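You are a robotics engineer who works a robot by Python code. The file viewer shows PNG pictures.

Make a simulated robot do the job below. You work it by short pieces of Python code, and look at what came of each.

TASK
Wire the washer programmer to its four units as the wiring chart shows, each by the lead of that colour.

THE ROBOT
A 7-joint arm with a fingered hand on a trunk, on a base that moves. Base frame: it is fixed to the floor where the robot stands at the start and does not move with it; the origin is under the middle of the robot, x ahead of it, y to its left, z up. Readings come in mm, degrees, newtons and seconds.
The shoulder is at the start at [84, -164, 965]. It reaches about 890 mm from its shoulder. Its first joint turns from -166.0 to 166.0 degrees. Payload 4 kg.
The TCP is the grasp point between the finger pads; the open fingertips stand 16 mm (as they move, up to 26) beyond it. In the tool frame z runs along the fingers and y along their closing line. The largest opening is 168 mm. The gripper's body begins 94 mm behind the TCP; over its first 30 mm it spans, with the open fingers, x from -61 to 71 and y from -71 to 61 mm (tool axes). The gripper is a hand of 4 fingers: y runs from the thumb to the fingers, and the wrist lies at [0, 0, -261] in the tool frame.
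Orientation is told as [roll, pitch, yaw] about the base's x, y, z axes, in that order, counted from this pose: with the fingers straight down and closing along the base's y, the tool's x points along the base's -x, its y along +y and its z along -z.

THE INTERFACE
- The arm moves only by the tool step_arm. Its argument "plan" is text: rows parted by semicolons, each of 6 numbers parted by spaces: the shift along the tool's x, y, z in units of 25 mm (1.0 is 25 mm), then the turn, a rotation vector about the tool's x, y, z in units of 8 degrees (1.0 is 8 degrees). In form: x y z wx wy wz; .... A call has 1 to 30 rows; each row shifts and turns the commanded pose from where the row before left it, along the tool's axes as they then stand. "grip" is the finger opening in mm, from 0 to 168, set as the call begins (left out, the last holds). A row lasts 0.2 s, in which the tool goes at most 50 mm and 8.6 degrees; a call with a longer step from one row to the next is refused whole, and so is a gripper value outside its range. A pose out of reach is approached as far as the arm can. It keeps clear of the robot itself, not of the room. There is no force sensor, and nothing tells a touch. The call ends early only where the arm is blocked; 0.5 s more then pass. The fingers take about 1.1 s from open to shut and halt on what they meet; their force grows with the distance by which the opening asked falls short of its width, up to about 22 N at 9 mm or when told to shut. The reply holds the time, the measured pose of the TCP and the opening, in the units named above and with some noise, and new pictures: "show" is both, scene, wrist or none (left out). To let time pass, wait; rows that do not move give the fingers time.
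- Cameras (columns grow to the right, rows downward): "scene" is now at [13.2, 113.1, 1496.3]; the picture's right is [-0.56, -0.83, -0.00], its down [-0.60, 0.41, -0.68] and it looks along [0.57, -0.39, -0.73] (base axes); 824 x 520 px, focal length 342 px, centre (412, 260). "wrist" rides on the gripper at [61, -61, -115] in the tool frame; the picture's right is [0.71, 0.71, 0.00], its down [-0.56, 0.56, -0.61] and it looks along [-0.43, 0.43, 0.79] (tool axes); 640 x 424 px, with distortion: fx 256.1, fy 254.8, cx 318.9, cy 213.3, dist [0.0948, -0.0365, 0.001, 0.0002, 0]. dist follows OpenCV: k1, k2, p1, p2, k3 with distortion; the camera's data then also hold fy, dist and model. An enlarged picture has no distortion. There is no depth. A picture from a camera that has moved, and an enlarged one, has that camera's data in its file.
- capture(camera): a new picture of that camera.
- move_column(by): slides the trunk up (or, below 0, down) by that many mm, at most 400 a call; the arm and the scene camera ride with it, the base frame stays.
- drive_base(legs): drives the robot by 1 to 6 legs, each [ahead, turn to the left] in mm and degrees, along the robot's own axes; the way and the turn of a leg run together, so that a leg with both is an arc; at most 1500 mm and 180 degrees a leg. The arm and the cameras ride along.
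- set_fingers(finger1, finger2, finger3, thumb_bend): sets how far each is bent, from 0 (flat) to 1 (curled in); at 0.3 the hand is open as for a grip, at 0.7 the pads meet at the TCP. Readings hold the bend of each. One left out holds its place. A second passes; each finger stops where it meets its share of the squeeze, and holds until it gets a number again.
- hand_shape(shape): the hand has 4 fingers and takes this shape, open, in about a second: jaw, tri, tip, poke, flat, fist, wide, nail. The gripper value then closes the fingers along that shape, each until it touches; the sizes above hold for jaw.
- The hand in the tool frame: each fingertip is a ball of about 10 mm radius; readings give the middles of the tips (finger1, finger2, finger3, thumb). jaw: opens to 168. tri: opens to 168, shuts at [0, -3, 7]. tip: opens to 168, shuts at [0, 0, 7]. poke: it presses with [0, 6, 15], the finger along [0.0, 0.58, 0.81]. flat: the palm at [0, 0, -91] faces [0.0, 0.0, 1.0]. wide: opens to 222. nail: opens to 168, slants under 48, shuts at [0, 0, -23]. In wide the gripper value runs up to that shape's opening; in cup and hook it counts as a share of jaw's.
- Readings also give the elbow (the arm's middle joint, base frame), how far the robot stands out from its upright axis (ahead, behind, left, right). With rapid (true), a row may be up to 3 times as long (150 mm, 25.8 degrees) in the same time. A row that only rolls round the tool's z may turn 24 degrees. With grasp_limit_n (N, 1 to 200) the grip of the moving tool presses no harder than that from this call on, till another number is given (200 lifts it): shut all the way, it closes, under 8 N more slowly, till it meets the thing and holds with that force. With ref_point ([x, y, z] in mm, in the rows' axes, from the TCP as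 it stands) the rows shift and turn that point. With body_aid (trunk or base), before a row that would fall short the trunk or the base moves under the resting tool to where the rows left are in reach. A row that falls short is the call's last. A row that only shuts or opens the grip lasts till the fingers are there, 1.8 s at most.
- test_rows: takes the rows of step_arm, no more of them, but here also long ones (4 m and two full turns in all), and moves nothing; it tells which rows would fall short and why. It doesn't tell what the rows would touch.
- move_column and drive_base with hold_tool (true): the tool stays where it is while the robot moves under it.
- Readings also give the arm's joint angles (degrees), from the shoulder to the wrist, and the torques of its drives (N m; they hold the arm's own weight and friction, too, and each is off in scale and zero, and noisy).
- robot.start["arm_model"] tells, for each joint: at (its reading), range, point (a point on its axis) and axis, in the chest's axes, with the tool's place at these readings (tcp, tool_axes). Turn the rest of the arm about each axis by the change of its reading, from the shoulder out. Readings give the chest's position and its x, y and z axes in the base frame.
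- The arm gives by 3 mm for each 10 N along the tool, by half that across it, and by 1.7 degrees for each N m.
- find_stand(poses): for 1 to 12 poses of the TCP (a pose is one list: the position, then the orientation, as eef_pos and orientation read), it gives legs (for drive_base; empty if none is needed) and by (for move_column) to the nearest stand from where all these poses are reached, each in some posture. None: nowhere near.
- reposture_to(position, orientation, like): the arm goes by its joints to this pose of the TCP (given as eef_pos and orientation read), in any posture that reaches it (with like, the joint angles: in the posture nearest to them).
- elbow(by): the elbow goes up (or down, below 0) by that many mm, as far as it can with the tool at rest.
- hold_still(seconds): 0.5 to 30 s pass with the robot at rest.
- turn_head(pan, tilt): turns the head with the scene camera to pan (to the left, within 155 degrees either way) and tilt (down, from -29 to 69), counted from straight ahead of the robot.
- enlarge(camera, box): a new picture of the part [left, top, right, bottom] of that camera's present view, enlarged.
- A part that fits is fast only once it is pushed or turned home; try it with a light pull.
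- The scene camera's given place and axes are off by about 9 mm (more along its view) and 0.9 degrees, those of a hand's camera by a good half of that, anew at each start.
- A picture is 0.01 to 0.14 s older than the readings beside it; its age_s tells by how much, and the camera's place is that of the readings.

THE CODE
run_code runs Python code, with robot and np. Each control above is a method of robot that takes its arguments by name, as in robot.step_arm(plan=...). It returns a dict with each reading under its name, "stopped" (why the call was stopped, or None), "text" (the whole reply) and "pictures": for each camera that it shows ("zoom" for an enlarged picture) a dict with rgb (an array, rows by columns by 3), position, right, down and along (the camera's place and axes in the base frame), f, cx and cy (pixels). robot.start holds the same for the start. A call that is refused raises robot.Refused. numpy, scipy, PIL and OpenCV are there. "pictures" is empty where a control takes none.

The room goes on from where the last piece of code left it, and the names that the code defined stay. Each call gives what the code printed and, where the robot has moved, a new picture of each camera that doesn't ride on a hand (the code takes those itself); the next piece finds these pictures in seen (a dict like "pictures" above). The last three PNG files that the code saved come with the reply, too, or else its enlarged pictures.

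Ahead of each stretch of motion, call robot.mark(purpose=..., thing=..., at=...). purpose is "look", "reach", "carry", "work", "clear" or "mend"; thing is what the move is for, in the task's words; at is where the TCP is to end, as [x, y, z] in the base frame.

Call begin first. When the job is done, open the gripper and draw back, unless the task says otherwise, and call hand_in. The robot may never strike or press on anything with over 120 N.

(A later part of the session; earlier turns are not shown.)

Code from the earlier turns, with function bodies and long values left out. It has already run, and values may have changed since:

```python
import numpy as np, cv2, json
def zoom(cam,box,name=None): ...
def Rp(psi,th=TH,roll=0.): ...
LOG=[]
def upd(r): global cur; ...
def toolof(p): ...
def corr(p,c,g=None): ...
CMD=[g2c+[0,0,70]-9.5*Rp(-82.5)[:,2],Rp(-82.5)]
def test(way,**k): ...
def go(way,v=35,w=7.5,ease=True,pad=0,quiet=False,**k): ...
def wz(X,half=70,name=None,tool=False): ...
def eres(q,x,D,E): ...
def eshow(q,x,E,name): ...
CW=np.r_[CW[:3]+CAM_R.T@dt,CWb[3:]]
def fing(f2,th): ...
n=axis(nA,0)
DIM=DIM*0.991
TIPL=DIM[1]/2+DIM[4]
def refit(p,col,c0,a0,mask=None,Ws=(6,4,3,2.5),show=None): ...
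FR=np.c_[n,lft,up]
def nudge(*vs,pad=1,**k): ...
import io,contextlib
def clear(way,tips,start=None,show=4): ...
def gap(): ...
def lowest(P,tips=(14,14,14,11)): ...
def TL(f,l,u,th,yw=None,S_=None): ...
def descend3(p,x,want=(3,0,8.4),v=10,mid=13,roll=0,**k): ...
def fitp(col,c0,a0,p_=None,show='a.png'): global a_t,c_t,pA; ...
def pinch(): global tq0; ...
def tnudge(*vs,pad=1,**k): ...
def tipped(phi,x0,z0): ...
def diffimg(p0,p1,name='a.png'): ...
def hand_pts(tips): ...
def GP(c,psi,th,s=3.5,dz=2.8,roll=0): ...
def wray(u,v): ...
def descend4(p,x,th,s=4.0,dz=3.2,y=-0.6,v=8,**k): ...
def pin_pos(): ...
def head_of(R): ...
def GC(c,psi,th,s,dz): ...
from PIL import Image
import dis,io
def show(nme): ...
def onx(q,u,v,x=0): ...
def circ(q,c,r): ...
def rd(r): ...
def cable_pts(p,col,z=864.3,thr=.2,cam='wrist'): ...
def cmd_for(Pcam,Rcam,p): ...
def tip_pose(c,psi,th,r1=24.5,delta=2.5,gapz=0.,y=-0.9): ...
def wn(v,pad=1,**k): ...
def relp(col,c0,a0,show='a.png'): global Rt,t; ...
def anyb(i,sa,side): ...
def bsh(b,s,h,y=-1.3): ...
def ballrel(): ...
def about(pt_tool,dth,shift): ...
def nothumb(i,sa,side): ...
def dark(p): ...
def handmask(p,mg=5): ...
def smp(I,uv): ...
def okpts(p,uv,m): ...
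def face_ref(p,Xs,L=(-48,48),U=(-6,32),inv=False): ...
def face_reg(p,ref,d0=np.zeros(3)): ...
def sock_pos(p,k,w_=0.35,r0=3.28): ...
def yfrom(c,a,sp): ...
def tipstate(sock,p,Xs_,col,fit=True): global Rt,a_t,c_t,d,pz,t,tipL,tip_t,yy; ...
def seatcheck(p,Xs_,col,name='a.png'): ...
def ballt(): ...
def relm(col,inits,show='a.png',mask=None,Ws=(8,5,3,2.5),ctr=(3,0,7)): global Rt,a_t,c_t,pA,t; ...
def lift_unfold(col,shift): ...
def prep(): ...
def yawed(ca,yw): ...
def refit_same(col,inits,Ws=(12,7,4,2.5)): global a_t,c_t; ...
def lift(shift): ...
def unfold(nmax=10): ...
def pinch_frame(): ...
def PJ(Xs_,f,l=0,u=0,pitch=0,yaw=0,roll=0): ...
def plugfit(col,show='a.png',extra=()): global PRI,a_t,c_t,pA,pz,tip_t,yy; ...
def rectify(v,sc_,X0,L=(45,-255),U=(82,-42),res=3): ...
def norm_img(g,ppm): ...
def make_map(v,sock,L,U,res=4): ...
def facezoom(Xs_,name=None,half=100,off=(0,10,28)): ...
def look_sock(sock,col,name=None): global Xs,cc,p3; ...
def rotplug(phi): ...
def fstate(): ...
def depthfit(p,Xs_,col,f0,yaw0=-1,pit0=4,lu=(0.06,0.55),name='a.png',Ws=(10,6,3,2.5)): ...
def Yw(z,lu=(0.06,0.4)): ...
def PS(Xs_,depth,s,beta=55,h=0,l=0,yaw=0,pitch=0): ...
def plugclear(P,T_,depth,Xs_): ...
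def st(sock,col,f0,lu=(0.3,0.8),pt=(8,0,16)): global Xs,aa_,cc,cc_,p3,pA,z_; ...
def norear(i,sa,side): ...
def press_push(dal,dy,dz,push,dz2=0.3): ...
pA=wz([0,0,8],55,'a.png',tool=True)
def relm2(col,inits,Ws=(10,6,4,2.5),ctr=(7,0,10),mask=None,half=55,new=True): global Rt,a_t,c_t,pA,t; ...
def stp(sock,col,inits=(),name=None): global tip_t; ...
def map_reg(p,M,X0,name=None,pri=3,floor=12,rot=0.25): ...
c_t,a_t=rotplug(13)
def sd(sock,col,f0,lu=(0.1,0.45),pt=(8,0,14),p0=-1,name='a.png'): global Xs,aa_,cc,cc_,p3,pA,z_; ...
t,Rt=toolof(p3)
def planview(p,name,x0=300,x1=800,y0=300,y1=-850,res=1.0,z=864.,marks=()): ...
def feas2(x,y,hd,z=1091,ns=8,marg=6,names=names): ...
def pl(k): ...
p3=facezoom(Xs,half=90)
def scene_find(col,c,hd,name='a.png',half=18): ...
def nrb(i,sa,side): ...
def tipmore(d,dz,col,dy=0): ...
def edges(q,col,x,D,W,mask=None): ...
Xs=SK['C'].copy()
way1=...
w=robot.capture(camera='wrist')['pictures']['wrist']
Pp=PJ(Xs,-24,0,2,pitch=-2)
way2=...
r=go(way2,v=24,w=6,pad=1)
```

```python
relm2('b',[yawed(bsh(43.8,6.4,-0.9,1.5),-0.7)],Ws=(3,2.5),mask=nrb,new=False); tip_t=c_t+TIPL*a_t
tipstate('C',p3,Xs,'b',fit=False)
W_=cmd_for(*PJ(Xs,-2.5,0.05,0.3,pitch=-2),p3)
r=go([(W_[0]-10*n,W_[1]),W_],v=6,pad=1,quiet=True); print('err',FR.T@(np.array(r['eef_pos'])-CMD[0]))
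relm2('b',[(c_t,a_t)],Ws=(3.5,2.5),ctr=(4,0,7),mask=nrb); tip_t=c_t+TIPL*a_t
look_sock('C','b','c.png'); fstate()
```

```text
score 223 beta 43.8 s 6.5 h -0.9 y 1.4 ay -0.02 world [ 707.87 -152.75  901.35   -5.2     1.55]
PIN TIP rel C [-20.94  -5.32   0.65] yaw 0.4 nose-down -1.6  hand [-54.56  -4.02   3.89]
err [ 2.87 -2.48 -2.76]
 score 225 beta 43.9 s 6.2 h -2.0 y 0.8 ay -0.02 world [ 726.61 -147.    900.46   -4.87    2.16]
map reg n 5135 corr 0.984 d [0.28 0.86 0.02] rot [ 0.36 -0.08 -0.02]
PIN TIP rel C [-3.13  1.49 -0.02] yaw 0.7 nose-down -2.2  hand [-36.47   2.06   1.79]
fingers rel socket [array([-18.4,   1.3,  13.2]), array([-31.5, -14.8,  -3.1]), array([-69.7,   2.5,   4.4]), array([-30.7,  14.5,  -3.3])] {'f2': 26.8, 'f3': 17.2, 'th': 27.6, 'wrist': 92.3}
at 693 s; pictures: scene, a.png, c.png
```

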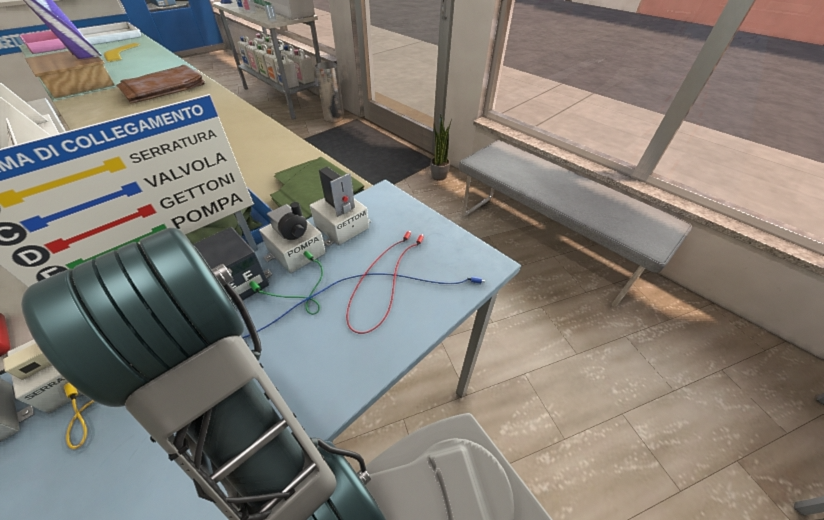

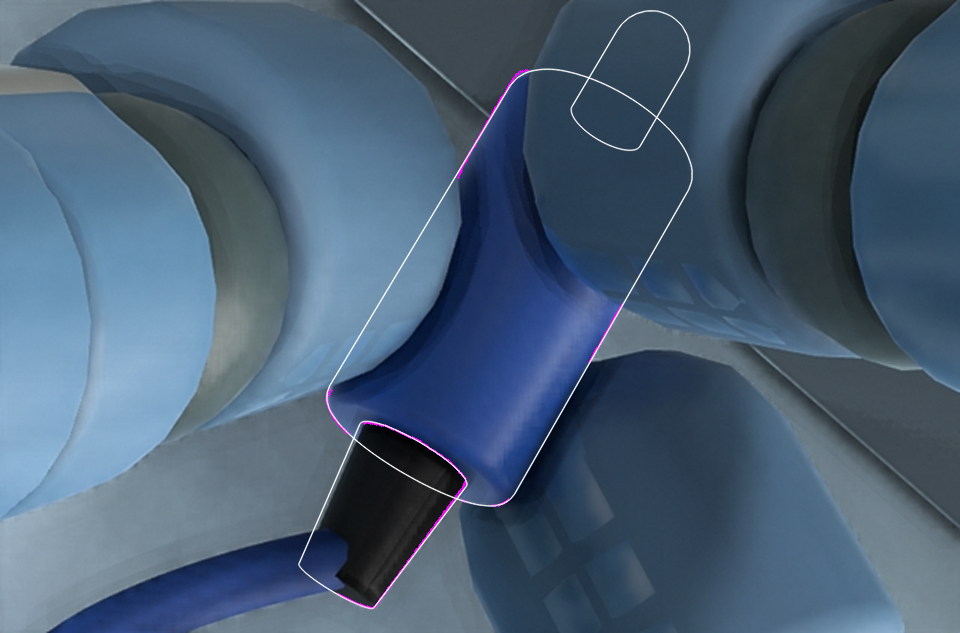

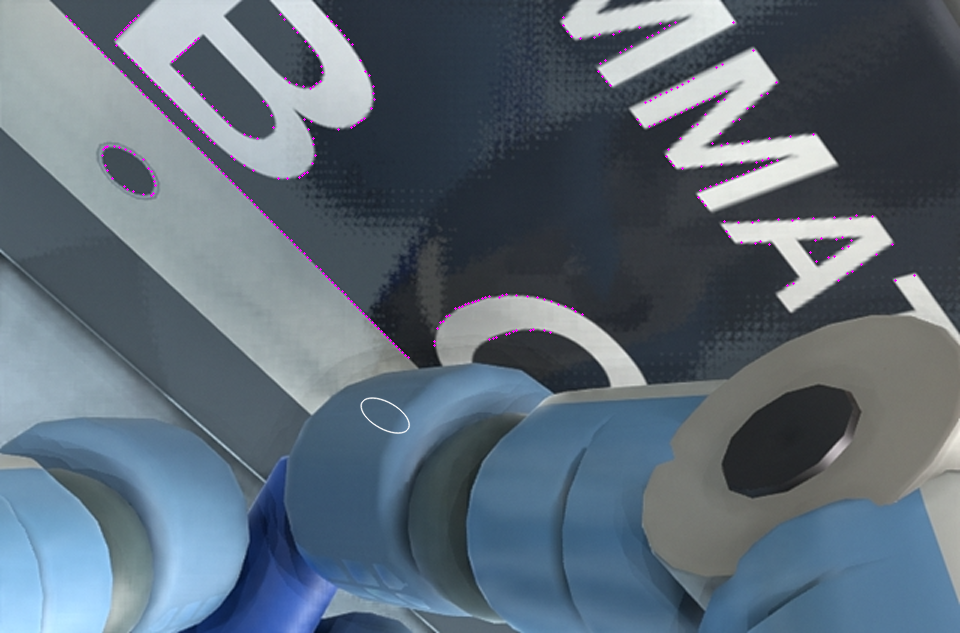

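```python
c_t,a_t=yawed(bsh(43.8,6.4,-1.2,1.3),-1.0); tip_t=c_t+TIPL*a_t; tipstate('C',p3,Xs,'b',fit=False)
robot.mark(purpose='work',thing='first blue plug into socket C',at=[float(v) for v in CMD[0]+12*n])
tq0=np.array(cur['joint torques']); dl,du=0.05-tipL[1],0.3-tipL[2]
r=nudge([1.2,dl*1.2,du*1.2],[2.3,0,0],[2.2,0,0],[1.9,0,0],pad=1)
def stp(sock,col,inits=(),name=None,Ws=(6,4,2.5)):
    global tip_t
    relm2(col,[(c_t,a_t),(c_t-1.0*a_t,a_t)]+list(inits),Ws=Ws,ctr=(4,0,7),mask=nrb); tip_t=c_t+TIPL*a_t
    look_sock(sock,col,name); fstate(); print(cur['fingertips'])
stp('C','b')
```

```text
PIN TIP rel C [-2.88  0.88 -0.76] yaw 0.4 nose-down -2.3  hand [-36.47   2.06   1.79]
t 693.7 None err [-0.39 -1.67 -2.24] tips [0.4, 16.9, 6.7] [0.0, -12.3, 7.8] dq [ 0.11 -0.05 -0.75 -1.2   0.06 -0.64  0.  ]
 score 247 beta 38.1 s 6.6 h -0.4 y 1.7 ay -0.07 world [ 731.26 -150.1   901.36   -2.34    7.78]
 score 229 beta 44.5 s 5.5 h -2.0 y 1.2 ay -0.01 world [ 730.25 -149.52  902.22   -5.72    1.38]
map reg n 4948 corr 0.976 d [-0.89 -1.3   0.38] rot [0.21 0.04 0.07]
PIN TIP rel C [2.47 1.12 2.67] yaw 3.2 nose-down -7.8  hand [-31.06   1.6    3.33]
fingers rel socket [array([-12.9,   0.9,  14.7]), array([-26.1, -15.2,  -1.5]), array([-64.3,   2. ,   6. ]), array([-25.4,  14. ,  -1.8])] {'f2': 28.8, 'f3': 19.1, 'th': 29.4, 'wrist': 94.6}
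[[20.8, 0.2, 5.1], [0.4, 16.9, 6.7], [-21.2, -0.2, -25.7], [0.0, -12.3, 7.8]]
at 694 s; pictures: scene, a.png
```

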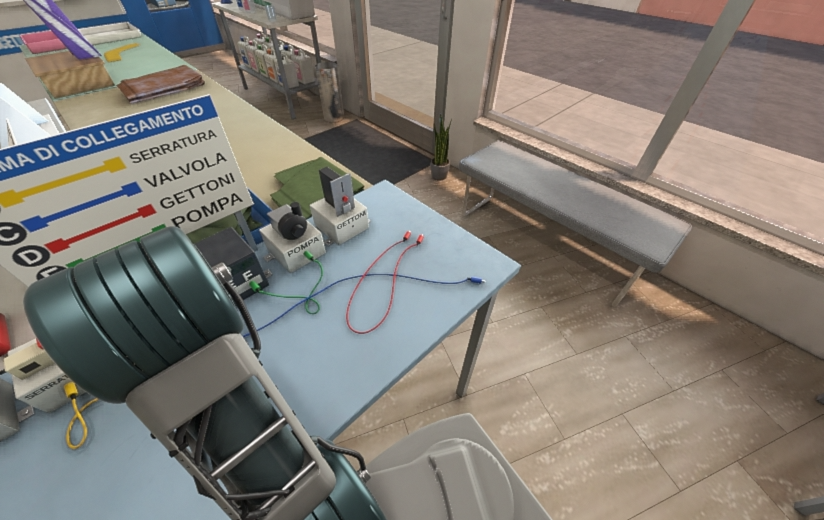

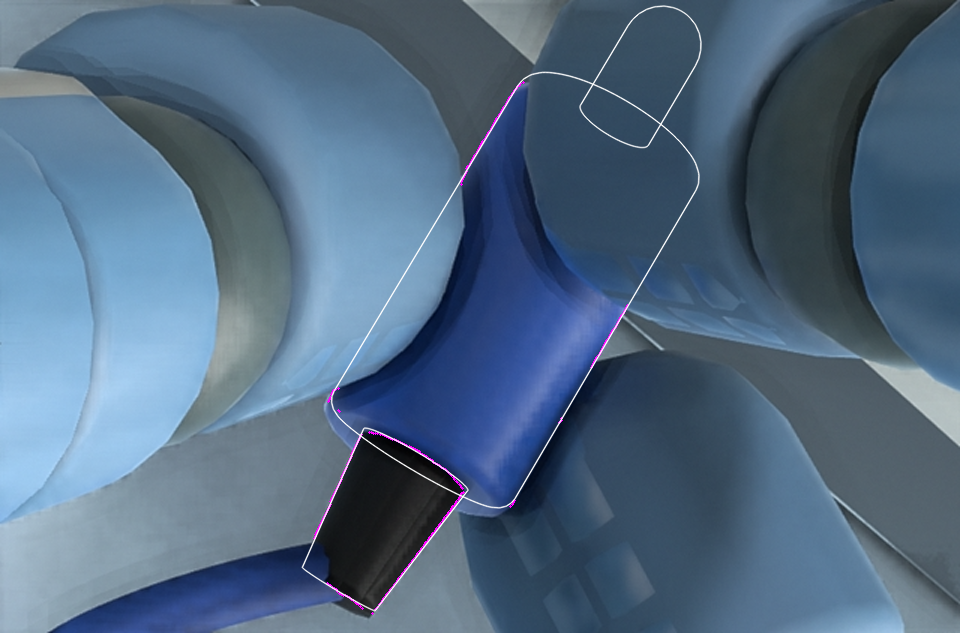

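```python
def relm2(col,inits,Ws=(10,6,4,2.5),ctr=(7,0,10),mask=None,half=55,new=True,pen=0):
    """as relm, but fits that run off from their start are dropped; pen favours the first start's direction"""
    global c_t,a_t,t,Rt,pA
    if new: pA=wz(list(ctr),half,tool=True)
    q=corr(pA,CW); t,Rt=toolof(pA); out=[]; mask=mask or anyb
    for c0,a0 in inits:
        try:
            with contextlib.redirect_stdout(io.StringIO()): c,a=refit(pA,col,c0,a0,mask=mask,Ws=Ws)
            if np.linalg.norm(c-c0)>6 or a@a0<np.cos(np.radians(14)): continue
            aw=Rt@a; y=np.r_[t+Rt@c,np.degrees(np.arctan2(aw[1],aw[0])),np.degrees(np.arcsin(aw[2]))]
            E=edges(q,col,y,DIM,3,anyb); out.append(((np.abs(eres(q,y,DIM,E))<.6).sum()-pen*np.degrees(np.arccos(min(1,a@inits[0][1]))),c,a,y,E))
        except Exception as e: continue
    out.sort(key=lambda o:-o[0])
    for sc,c,a,y,E in out[:3]:
        b=np.arctan2(a[2],a[0]); dd=c-[0,0,7]; print(' score %.0f'%sc,'beta %.1f s %.1f h %.1f y %.1f ay %.2f'%(np.degrees(b),dd[0]*np.cos(b)+dd[2]*np.sin(b),-dd[0]*np.sin(b)+dd[2]*np.cos(b),c[1],a[1]),'world',y)
    sc,c_t,a_t,y,E=out[0]; eshow(q,y,E,'a.png')
def stp(sock,col,inits=(),name=None,Ws=(6,4,2.5)):
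    global tip_t
    relm2(col,[(c_t,a_t),(c_t-1.0*a_t,a_t)]+list(inits),Ws=Ws,ctr=(4,0,7),mask=nrb,pen=7); tip_t=c_t+TIPL*a_t
    look_sock(sock,col,name); fstate(); print(cur['fingertips'])
c_t,a_t=yawed(bsh(44.5,5.6,-1.5,1.5),-0.6); tip_t=c_t+TIPL*a_t; tipstate('C',p3,Xs,'b',fit=False)
c0_,a0_=c_t.copy(),a_t.copy(); tl=tipL.copy()
c_t,a_t=rotplug(9); tip_t=c_t+TIPL*a_t
P=PJ(Xs,tl[0]+1.0,0.1,0.4,pitch=0); print(lowest(P,(21,16,21,13)),np.degrees(np.arccos(-P[1][2,2])))
W_=cmd_for(*P,p3)
r=go([W_],v=2,w=3.2,pad=1,quiet=True,grasp_limit_n=200); print('dq',np.array(r['joint torques'])-tq0, 'err',FR.T@(np.array(r['eef_pos'])-CMD[0]))
stp('C','b',[(c_t-2*a_t,a_t),((c_t+c0_)/2,(a_t+a0_)/np.linalg.norm(a_t+a0_))],Ws=(10,6,4,2.5))
```

```text
PIN TIP rel C [1.73 0.1  0.56] yaw 0.0 nose-down -1.3  hand [-31.06   1.6    3.33]
{'f2': 29.2, 'f3': 11.4, 'th': 29.9, 'wrist': 81.6} 53.49364999318697
dq [ 0.24 -0.15 -0.29  0.32  0.14 -0.27 -0.01] err [ 1.79 -0.57 -2.38]
 score 175 beta 53.0 s 3.2 h -1.1 y 1.8 ay -0.05 world [ 730.92 -150.72  901.75   -3.49    0.57]
 score 155 beta 48.9 s 4.9 h 1.9 y 3.3 ay -0.07 world [ 732.56 -152.37  899.11   -2.19    4.67]
 score 154 beta 48.9 s 4.9 h 1.9 y 3.3 ay -0.07 world [ 732.56 -152.37  899.11   -2.18    4.7 ]
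map reg n 4848 corr 0.979 d [ 0.05 -0.34 -0.25] rot [0.14 0.03 0.14]
PIN TIP rel C [2.36 0.38 0.52] yaw 2.1 nose-down -0.6  hand [-28.68   1.41   3.42]
fingers rel socket [array([-12.2,   0.7,  17.1]), array([-23.4, -14.6,  -1.7]), array([-61.9,   2.1,   1.7]), array([-21.4,  10.9,  -1.3])] {'f2': 29.4, 'f3': 14.2, 'th': 29.9, 'wrist': 81.7}
[[20.8, 0.2, 5.1], [-0.6, 16.0, 7.2], [-21.2, -0.2, -25.7], [0.3, -9.5, 8.7]]
at 695 s; pictures: scene, a.png
```

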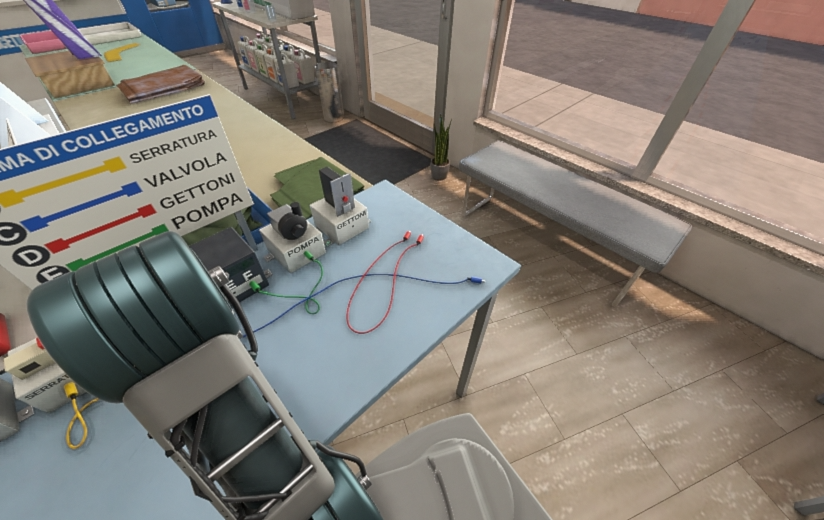

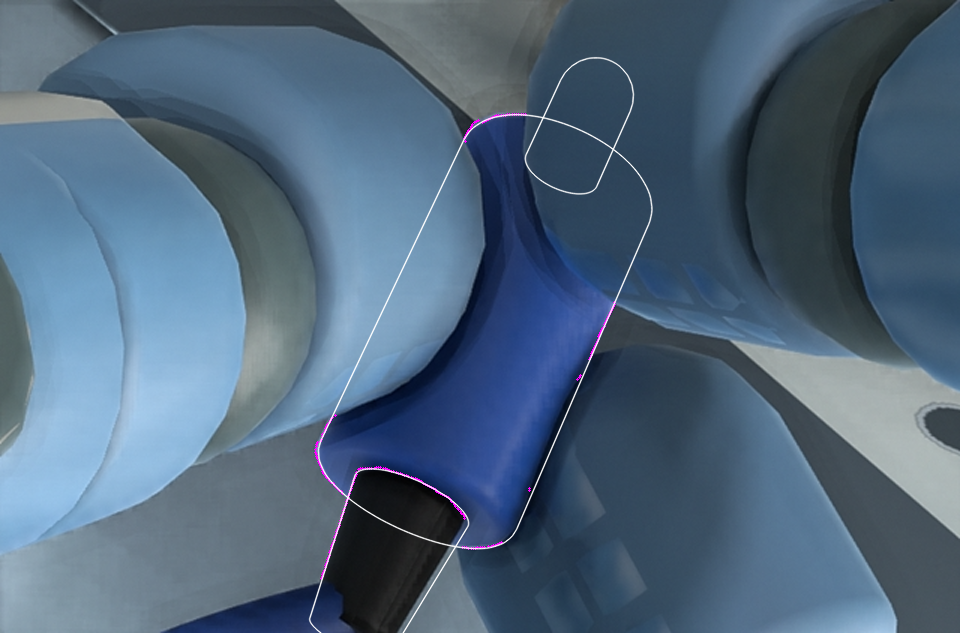

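```python
r=upd(robot.set_fingers(finger1=0.668)); rd(r)
r=nudge([10,0.5,0.3],pad=0); rd(r)
sd('C','b',3.8,pt=(0,0,3),p0=1)
```

```text
696.1 fingers [0.66, 0.67, 0.73, 0.7] [[18.0, -0.1, 6.8], [-0.6, 16.0, 7.2], [-21.2, -0.2, -25.7], [0.3, -9.5, 8.7]] 5.8
t 696.8 None err [-0.48 -2.02 -1.28] tips [-0.6, 16.0, 7.2] [0.3, -9.5, 8.7] dq [ 1.14  0.6  -1.03 -1.9   0.24 -1.16 -0.01]
696.8 fingers [0.68, 0.67, 0.73, 0.7] [[15.8, -0.3, 5.8], [-0.6, 16.0, 7.2], [-21.2, -0.2, -25.7], [0.3, -9.5, 8.7]] 3.2
map reg n 4088 corr 0.982 d [-0.38  1.64 -0.12] rot [ 0.32  0.04 -0.01]
fingers rel socket [array([-7.4,  1.9, 13.5]), array([-16.3, -14. ,  -0.8]), array([-54.8,   2.5,   2.7]), array([-14.3,  11.5,  -0.4])] {'f2': 30.2, 'f3': 15.2, 'th': 30.7, 'wrist': 82.9}
code344:10: RuntimeWarning: invalid value encountered in sqrt
  sd=np.sqrt(np.diag(np.linalg.inv(s.jac.T@s.jac)))*.3
score 196 depth 3.36 yaw 2.4 nose-down -10.5 [0.01 0.  ] in tool [-4.49  2.87  7.18] [ 0.73 -0.06  0.68] hand [-21.53   1.94   4.34]
dq [ 1.14  0.6  -1.03 -1.9   0.24 -1.16 -0.01] err [-0.48 -2.02 -1.28]
at 697 s; pictures: scene, a.png
```

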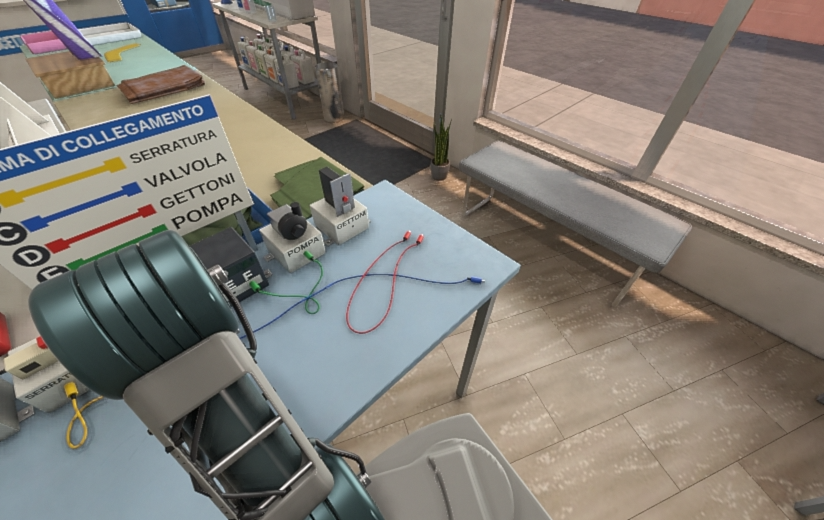

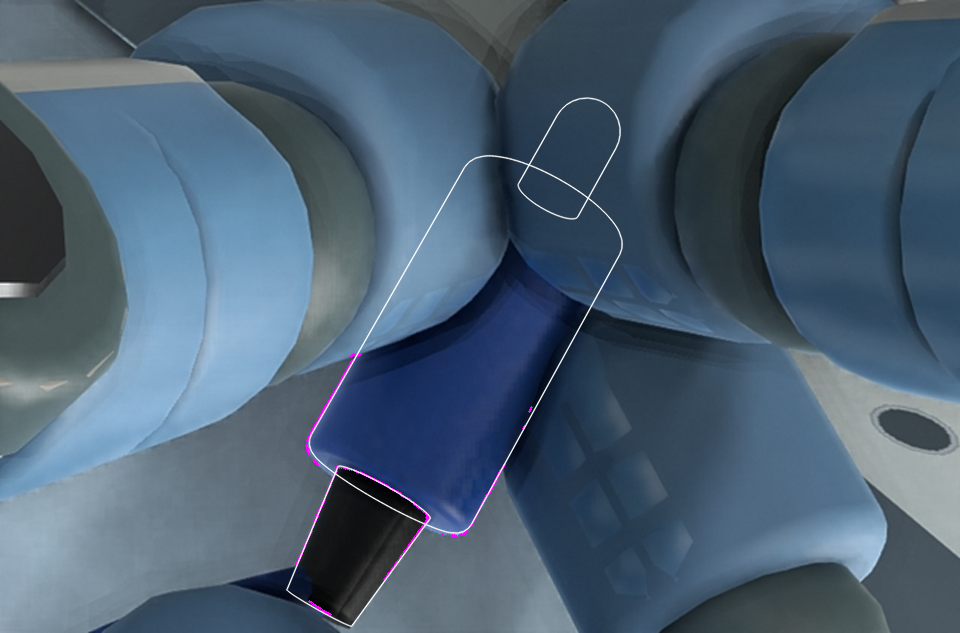

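```python
r=nudge([-1.2,0,1.6],[-1.0,0,1.6],pad=0); rd(r)
sd('C','b',3.4,pt=(0,0,3),p0=-5)
```

```text
t 697.5 None err [-0.37 -2.23 -2.68] tips [-0.6, 17.1, 6.9] [0.3, -9.5, 8.7] dq [ 1.52  0.24 -2.08 -2.59  0.27 -1.37  0.  ]
697.5 fingers [0.67, 0.66, 0.73, 0.7] [[16.0, -0.3, 5.9], [-0.6, 17.1, 6.9], [-21.2, -0.2, -25.7], [0.3, -9.5, 8.7]] 4.5
map reg n 4182 corr 0.978 d [0.99 0.5  0.79] rot [0.39 0.02 0.03]
fingers rel socket [array([-8.1,  1.9, 14.7]), array([-17.4, -15.1,   0.4]), array([-55.7,   2.6,   3.8]), array([-15.2,  11.5,   0.6])] {'f2': 32.0, 'f3': 17.1, 'th': 32.5, 'wrist': 84.9}
score 213 depth 2.89 yaw 1.5 nose-down -6.8 [ 0.   -0.01] in tool [-4.06  2.58  7.1 ] [ 0.69 -0.04  0.72] hand [-22.4    1.98   5.38]
dq [ 1.52  0.24 -2.08 -2.59  0.27 -1.37  0.  ] err [-0.37 -2.23 -2.68]
at 698 s; pictures: scene, a.png
```

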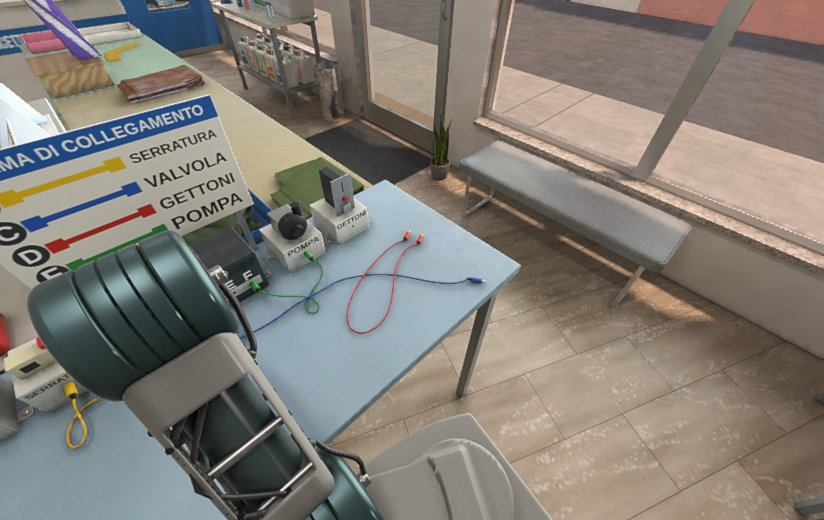

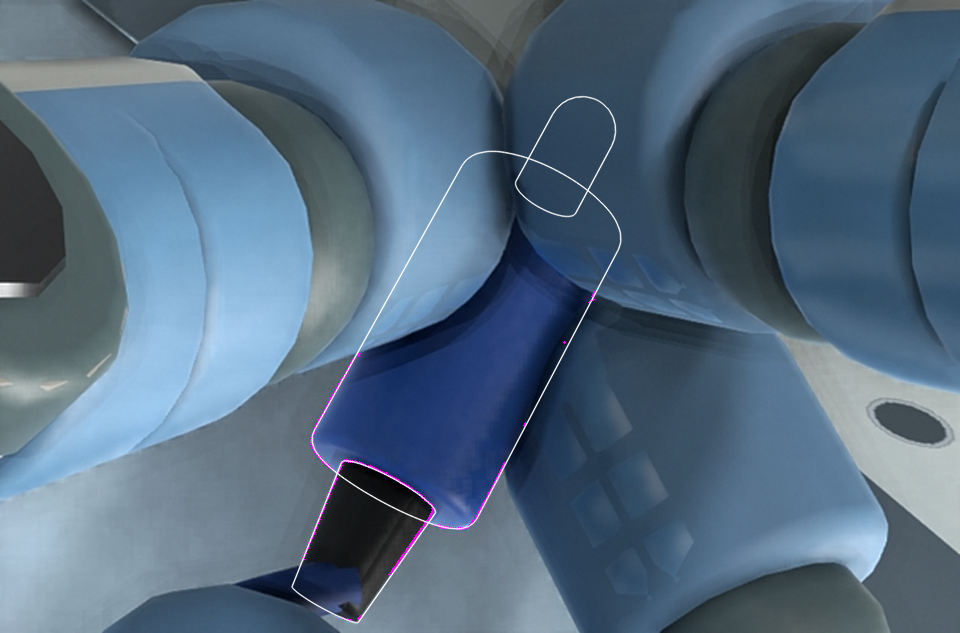

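```python
r=nudge([0,0,2.2],[2.5,0,0.8],pad=0); rd(r)
sd('C','b',3.3,pt=(0,0,3),p0=-3)
```

```text
t 698.4 None err [-0.97 -1.14 -3.58] tips [-0.6, 16.2, 7.2] [0.3, -9.5, 8.7] dq [ 1.39 -0.28 -1.67 -2.87  0.3  -1.42  0.04]
698.4 fingers [0.68, 0.67, 0.73, 0.7] [[15.2, 0.8, 5.1], [-0.6, 16.2, 7.2], [-21.2, -0.2, -25.7], [0.3, -9.5, 8.7]] 2.9
map reg n 4528 corr 0.981 d [-0.3  -1.76 -0.4 ] rot [ 0.39 -0.06 -0.04]
fingers rel socket [array([-8.8,  0.7, 17.2]), array([-16.8, -14.3,   3. ]), array([-55.3,   2.5,   6.6]), array([-14.8,  11.4,   3.4])] {'f2': 34.4, 'f3': 19.5, 'th': 34.9, 'wrist': 87.3}
score 205 depth 2.85 yaw 2.0 nose-down -1.0 [-0.01 -0.01] in tool [-4.82  2.7   6.94] [ 0.61 -0.05  0.79] hand [-22.     1.87   8.13]
dq [ 1.39 -0.28 -1.67 -2.87  0.3  -1.42  0.04] err [-0.97 -1.14 -3.58]
at 698 s; pictures: scene, a.png
```

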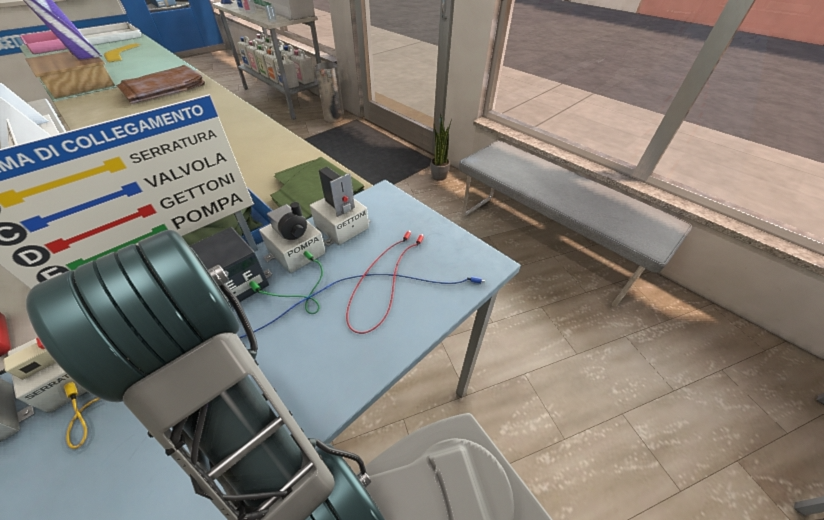

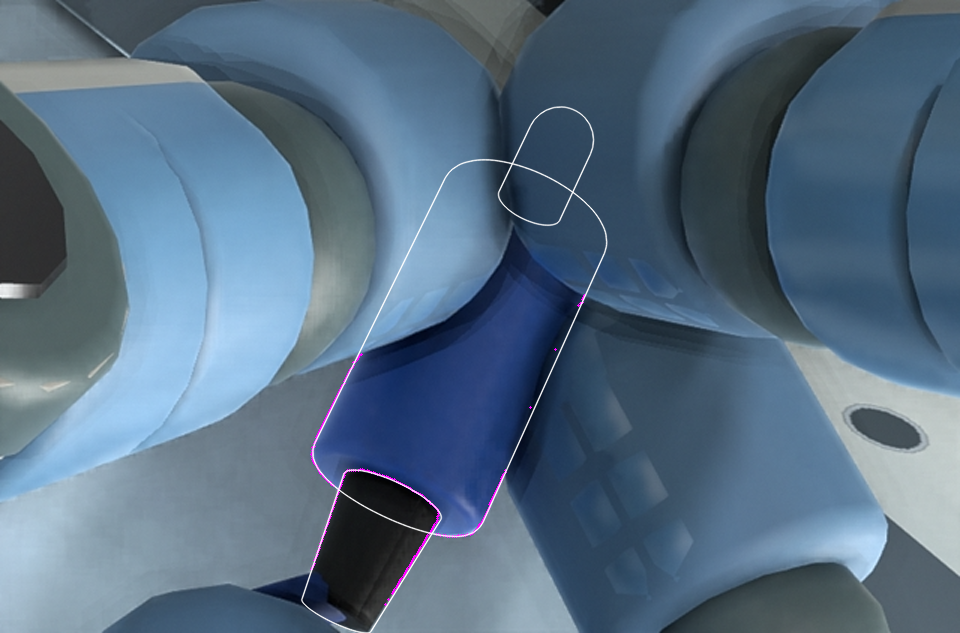

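```python
t,Rt=toolof(p3); p3_=p3
r=upd(robot.set_fingers(finger1=0.63,finger2=0.652,thumb_bend=0.652)); rd(r)
P1=(t+FR@[-5,-1,0],Rt); P2=PS(Xs,2.85,19.5,50,h=1.5,l=0.0)
# the present commanded pose is loaded: free error was about (+2.6,-2.2,-2.6)
off=FR@np.array([-0.97-2.6,-1.14+2.2,-3.58+2.6])
W1=cmd_for(*P1,p3_); W2=cmd_for(*P2,p3_); W1=(W1[0]+off,W1[1]); W2=(W2[0]+off,W2[1])
r=go([W1,W2],v=7,w=3,pad=0,quiet=True); rd(r)
tq0=np.array(cur['joint torques'])
sd('C','b',2.9,p0=-4)
```

```text
699.7 fingers [0.67, 0.65, 0.73, 0.66] [[19.0, 0.0, 1.0], [-0.2, 18.6, 7.4], [-21.2, -0.2, -25.7], [0.4, -20.2, 8.2]] 13.0
701.3 fingers [0.63, 0.65, 0.73, 0.66] [[25.4, 0.1, 6.2], [-0.2, 18.6, 7.4], [-21.2, -0.2, -25.7], [0.4, -20.2, 8.2]] 17.1
map reg n 6033 corr 0.990 d [-0.96  0.21 -0.25] rot [ 0.22 -0.08  0.06]
fingers rel socket [array([-22.2,   1.3,  22.5]), array([-37.5, -17.2,   2. ]), array([-76.5,   1.3,   7.1]), array([-36.7,  21.6,   2. ])] {'f2': 32.9, 'f3': 21.4, 'th': 32.9, 'wrist': 90.9}
score 386 depth 2.97 yaw 3.3 nose-down -3.2 [ 0.1  -0.01] in tool [ 9.4   2.56 23.38] [ 0.68 -0.05  0.73] hand [-43.19   1.32   6.93]
dq [0. 0. 0. 0. 0. 0. 0.] err [ 2.67 -2.79 -1.77]
at 701 s; pictures: scene, a.png
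```

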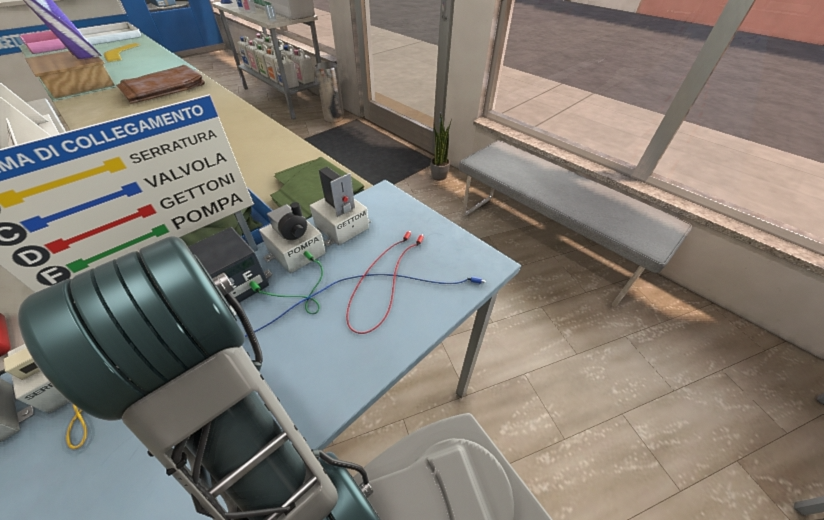

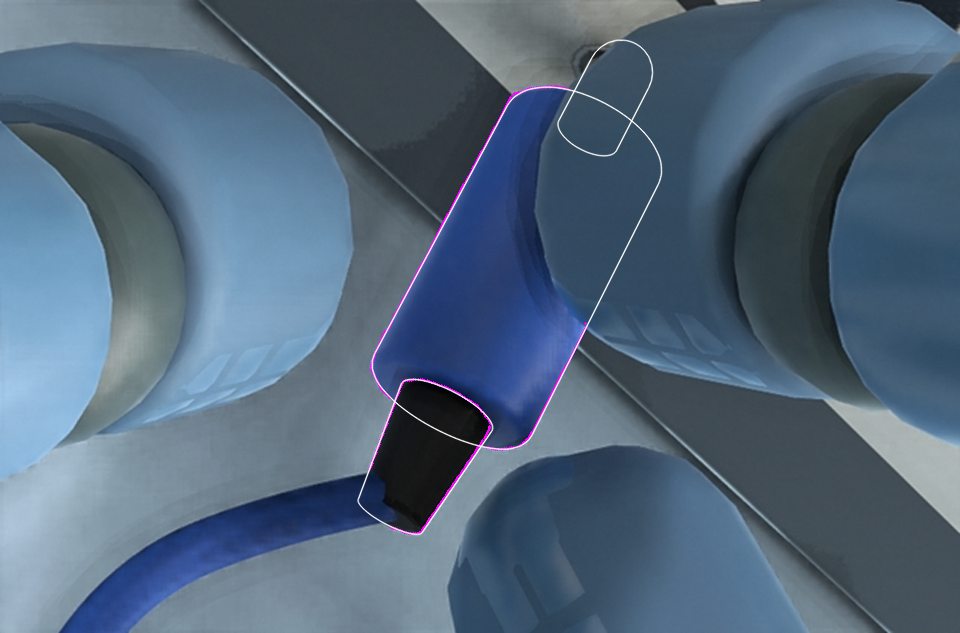

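```python
import inspect
robot.mark(purpose='work',thing='blue lead plug into programmer socket C',at=[float(v) for v in CMD[0]+14*n])
nudge((-0.6,-2.7,-4.1),pad=1)
fing(0.712,0.708)
sd('C','b',3.0,p0=-3)
```

```text
t 702.1 None err [ 2.2  -3.51 -0.97] tips [-0.5, 20.4, 7.3] [0.0, -20.5, 6.6] dq [-0.34  0.    0.27 -0.03  0.01 -0.03  0.02]
bend [0.63, 0.69, 0.73, 0.7] [-0.4 10.4  7.2] [  0.3 -10.4   7. ] dist 20.8 dq [-0.94 -0.12  0.27 -0.07  0.   -0.13  0.03] None
map reg n 6257 corr 0.984 d [ 0.27  1.05 -0.  ] rot [ 0.27 -0.06  0.04]
fingers rel socket [array([-23.4,  -2.4,  17.2]), array([-38.4, -12.7,  -1.7]), array([-77.1,  -2.3,   3.4]), array([-38.2,   8.1,  -1. ])] {'f2': 29.2, 'f3': 17.7, 'th': 29.2, 'wrist': 87.1}
score 174 depth 2.91 yaw 2.4 nose-down -2.3 [ 0.02 -0.01] in tool [12.83 -1.43 21.16] [ 0.67 -0.04  0.74] hand [-43.75  -2.36   3.21]
dq [-0.94 -0.12  0.27 -0.07  0.   -0.13  0.03] err [ 1.91 -3.63 -0.87]
at 703 s; pictures: scene, a.png
```

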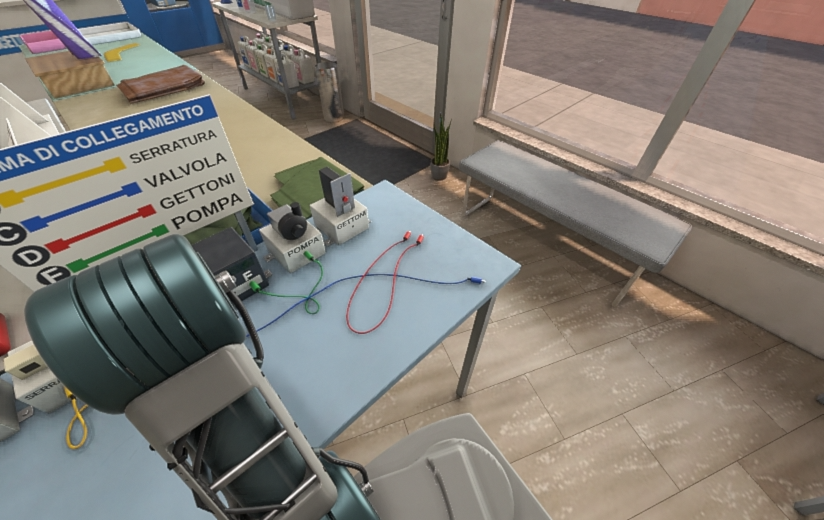

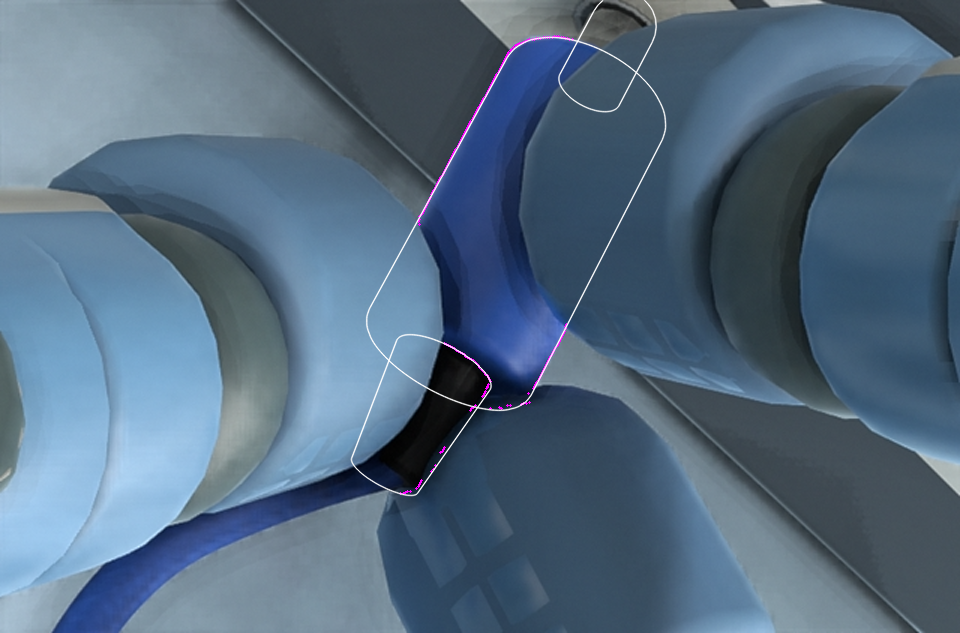

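```python
for r in LOG[-110:]:
    T_=np.array(r['fingertips']); g_=np.linalg.norm(T_[1]-T_[3])
    if g_<27: print(r['clock'],np.round(r['eef_pos'],1),'gap %.1f'%g_,r['bend'],T_[1],T_[3])
print(DIM)
```

```text
536.5 [737.9 -69.8 905.8] gap 26.0 [0.68, 0.69, 0.66, 0.7] [-0.5 12.5  4.7] [ -0.3 -11.7  14.2]
537.2 [736.7 -70.2 906.3] gap 26.5 [0.68, 0.69, 0.66, 0.7] [ 0.  13.1  5. ] [ -0.3 -11.7  14.2]
543.7 [718.1 -63.8 904. ] gap 19.3 [0.62, 0.69, 0.63, 0.72] [-0.1 10.9  8.1] [ 0.1 -8.2  5.6]
545.0 [722.5 -60.6 904.6] gap 20.0 [0.62, 0.69, 0.63, 0.7] [-0.4 10.9  7.2] [-0.4 -9.1  6.5]
545.8 [724.2 -62.4 905.4] gap 20.6 [0.62, 0.69, 0.63, 0.7] [-0.3 11.5  6.5] [-0.4 -9.1  6.5]
547.0 [719.8 -62.4 907.9] gap 20.2 [0.62, 0.69, 0.63, 0.69] [-0.1 10.6  8.4] [-0.5 -9.4  5.3]
620.5 [748.7  81.9 903.8] gap 25.8 [0.66, 0.67, 0.73, 0.71] [ 0.4 15.6  6.2] [  0.1 -10.2   6.4]
622.3 [747.5  81.8 905.9] gap 24.9 [0.65, 0.67, 0.73, 0.7] [ 0.7 15.7  7.4] [ 0.1 -9.2  7.8]
627.4 [730.5  82.6 905.3] gap 18.8 [0.66, 0.69, 0.73, 0.72] [-0.7 10.3  6.7] [ 0.2 -8.5  5.7]
630.1 [729.8  81.4 903. ] gap 21.1 [0.63, 0.7, 0.73, 0.71] [1.  9.1 7.1] [ -0.1 -12.    7.7]
631.3 [734.5  84.2 903.1] gap 21.1 [0.63, 0.7, 0.73, 0.7] [ 0.1 11.3  5.7] [ 0.7 -9.7  7.5]
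632.0 [737.8  80.  905.4] gap 20.5 [0.63, 0.7, 0.73, 0.71] [-0.4  9.4  6.2] [ -0.5 -11.1   6.7]
633.1 [734.7  79.7 906.6] gap 22.5 [0.63, 0.7, 0.73, 0.7] [ 0.2 10.8  6.5] [  0.5 -11.6   8.9]
695.3 [ 722.7 -144.3  904.1] gap 25.6 [0.65, 0.67, 0.73, 0.7] [-0.6 16.   7.2] [ 0.3 -9.5  8.7]
696.1 [ 722.7 -144.2  904.2] gap 25.6 [0.66, 0.67, 0.73, 0.7] [-0.6 16.   7.2] [ 0.3 -9.5  8.7]
696.8 [ 730.3 -146.   905.5] gap 25.6 [0.68, 0.67, 0.73, 0.7] [-0.6 16.   7.2] [ 0.3 -9.5  8.7]
697.5 [ 728.2 -146.   907.3] gap 26.7 [0.67, 0.66, 0.73, 0.7] [-0.6 17.1  6.9] [ 0.3 -9.5  8.7]
698.4 [ 730.2 -145.1  909.4] gap 25.8 [0.68, 0.67, 0.73, 0.7] [-0.6 16.2  7.2] [ 0.3 -9.5  8.7]
703.3 [ 706.2 -148.8  904.9] gap 20.8 [0.63, 0.69, 0.73, 0.7] [-0.4 10.4  7.2] [  0.3 -10.4   7. ]
[ 6.93 26.37  1.14  2.65  9.05  3.99  2.77  9.89]
at 703 s; pictures: none, as the robot has not moved
```

```python
nudge((3.3,0.7,0.5),(3.3,0.6,0.5),(3.4,0.3,0.3),pad=1)
sd('C','b',6.5)
```

```text
t 704.6 None err [-3.38 -1.96 -2.77] tips [-0.6, 9.9, 6.4] [-0.7, -11.0, 8.4] dq [ 1.11 -0.13 -1.89 -3.97 -0.18 -1.83 -0.03]
map reg n 5775 corr 0.987 d [ 0.8  -1.3   0.87] rot [ 0.27 -0.04  0.05]
fingers rel socket [array([-19.6,  -0.1,  17. ]), array([-35.6,  -9.9,  -1.5]), array([-73.4,  -0. ,   3.6]), array([-34.2,  11. ,  -2.8])] {'f2': 29.9, 'f3': 19.0, 'th': 30.0, 'wrist': 88.8}
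score 144 depth 5.46 yaw -2.0 nose-down -2.7 [0.07 0.01] in tool [12.25 -0.91 20.26] [0.68 0.04 0.73] hand [-40.1   -0.08   3.15]
dq [ 1.11 -0.13 -1.89 -3.97 -0.18 -1.83 -0.03] err [-3.38 -1.96 -2.77]
at 705 s; pictures: scene, a.png
```

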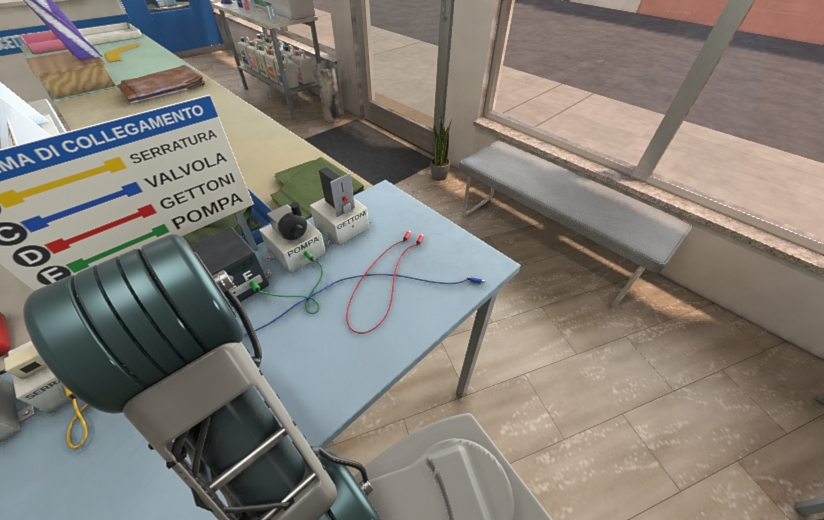

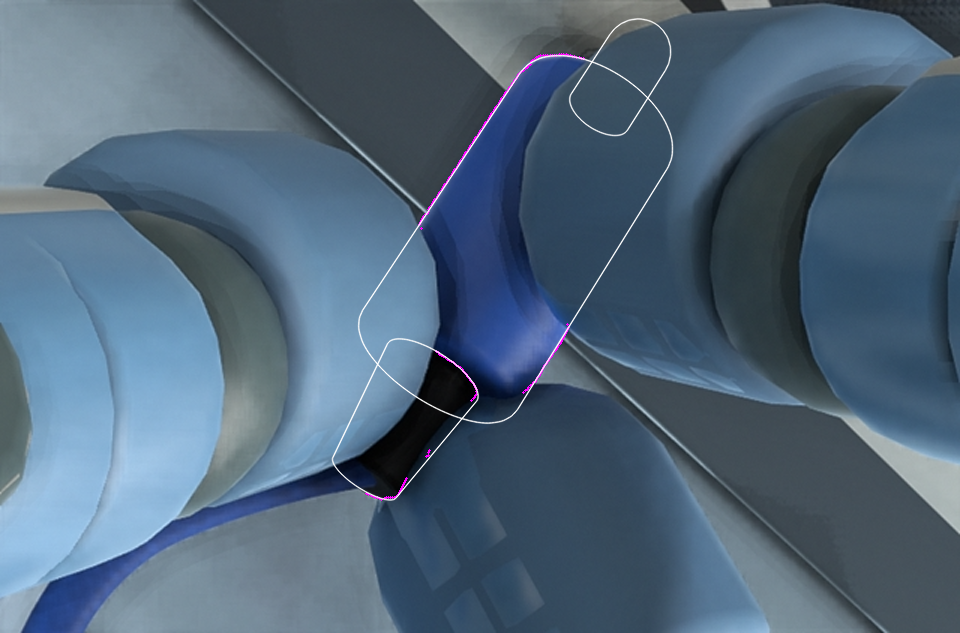

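```python
nudge((2.4,-0.6,1.0),(2.6,-0.3,0.7),pad=1)
sd('C','b',8.5)
```

```text
t 705.4 None err [-4.05 -1.24 -2.67] tips [-0.6, 9.9, 6.4] [-0.8, -11.9, 6.6] dq [ 1.48 -0.75 -2.38 -5.02 -0.11 -2.17  0.04]
map reg n 5365 corr 0.984 d [-0.91  0.52 -0.31] rot [ 0.33  0.06 -0.01]
fingers rel socket [array([-15.4,  -0.4,  18.1]), array([-31.4, -10.3,  -0.3]), array([-69.2,  -0.3,   4.8]), array([-31.4,  11.5,  -0.6])] {'f2': 30.8, 'f3': 20.0, 'th': 30.8, 'wrist': 89.8}
score 118 depth 8.82 yaw -3.3 nose-down 2.3 [-0.18  0.  ] in tool [12.35 -1.5  19.09] [0.62 0.06 0.79] hand [-35.89  -0.4    4.29]
dq [ 1.48 -0.75 -2.38 -5.02 -0.11 -2.17  0.04] err [-4.05 -1.24 -2.67]
at 705 s; pictures: scene, a.png
```

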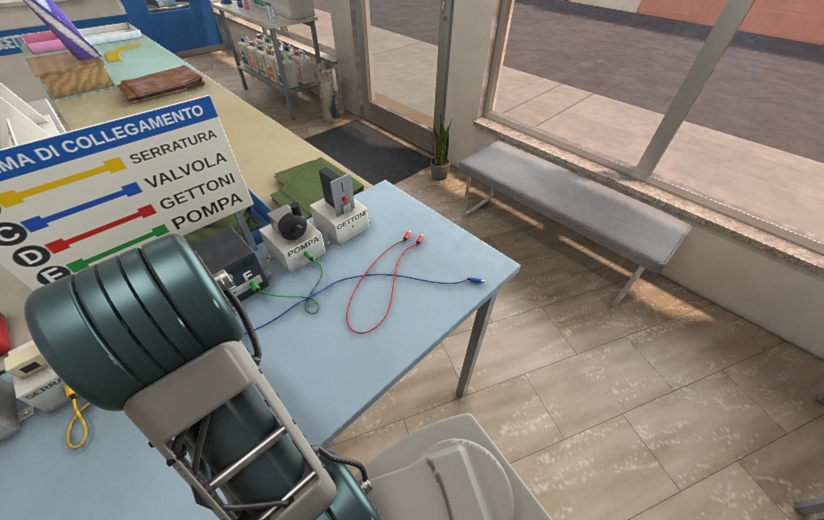

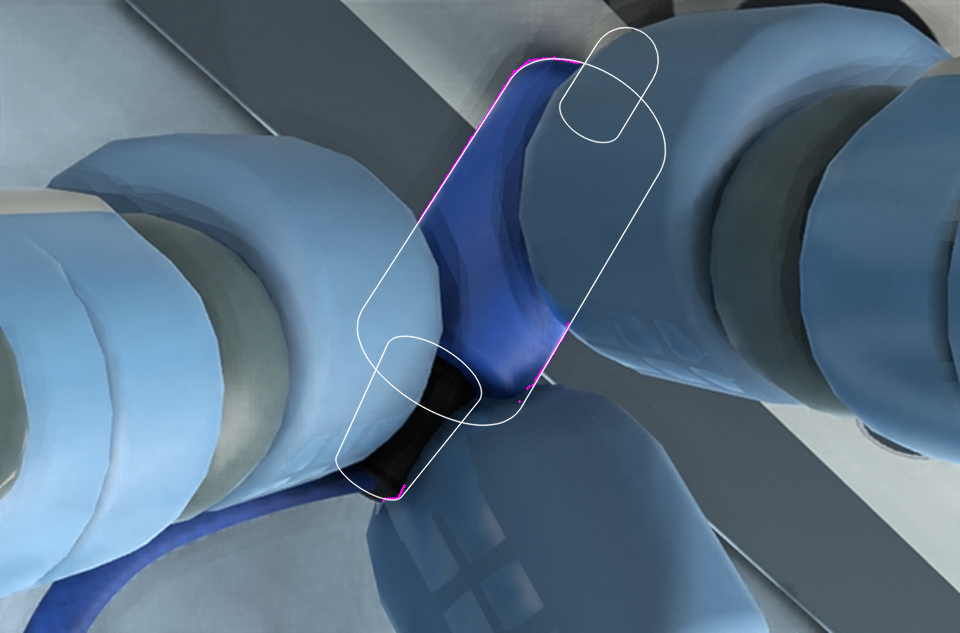

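```python
nudge((1.8,-0.5,0.1),pad=1)
sd('C','b',9.0,p0=0)
```

```text
t 706.3 None err [-5.82 -1.04 -2.97] tips [0.5, 10.0, 7.0] [-0.8, -11.9, 6.6] dq [ 1.14 -0.09 -2.64 -5.23 -0.05 -2.39  0.06]
map reg n 5367 corr 0.983 d [-0.25  0.02 -0.  ] rot [ 0.33 -0.04 -0.07]
fingers rel socket [array([-15.2,  -0.7,  17.8]), array([-30. , -10.6,  -0.1]), array([-69. ,  -0.6,   4.6]), array([-31.3,  11.2,  -0.8])] {'f2': 30.5, 'f3': 19.8, 'th': 30.6, 'wrist': 89.7}
score 131 depth 9.31 yaw -0.8 nose-down -1.0 [0.02 0.27] in tool [11.93 -1.   19.8 ] [0.66 0.02 0.75] hand [-35.72  -0.68   4.07]
dq [ 1.14 -0.09 -2.64 -5.23 -0.05 -2.39  0.06] err [-5.82 -1.04 -2.97]
at 706 s; pictures: scene, a.png
```

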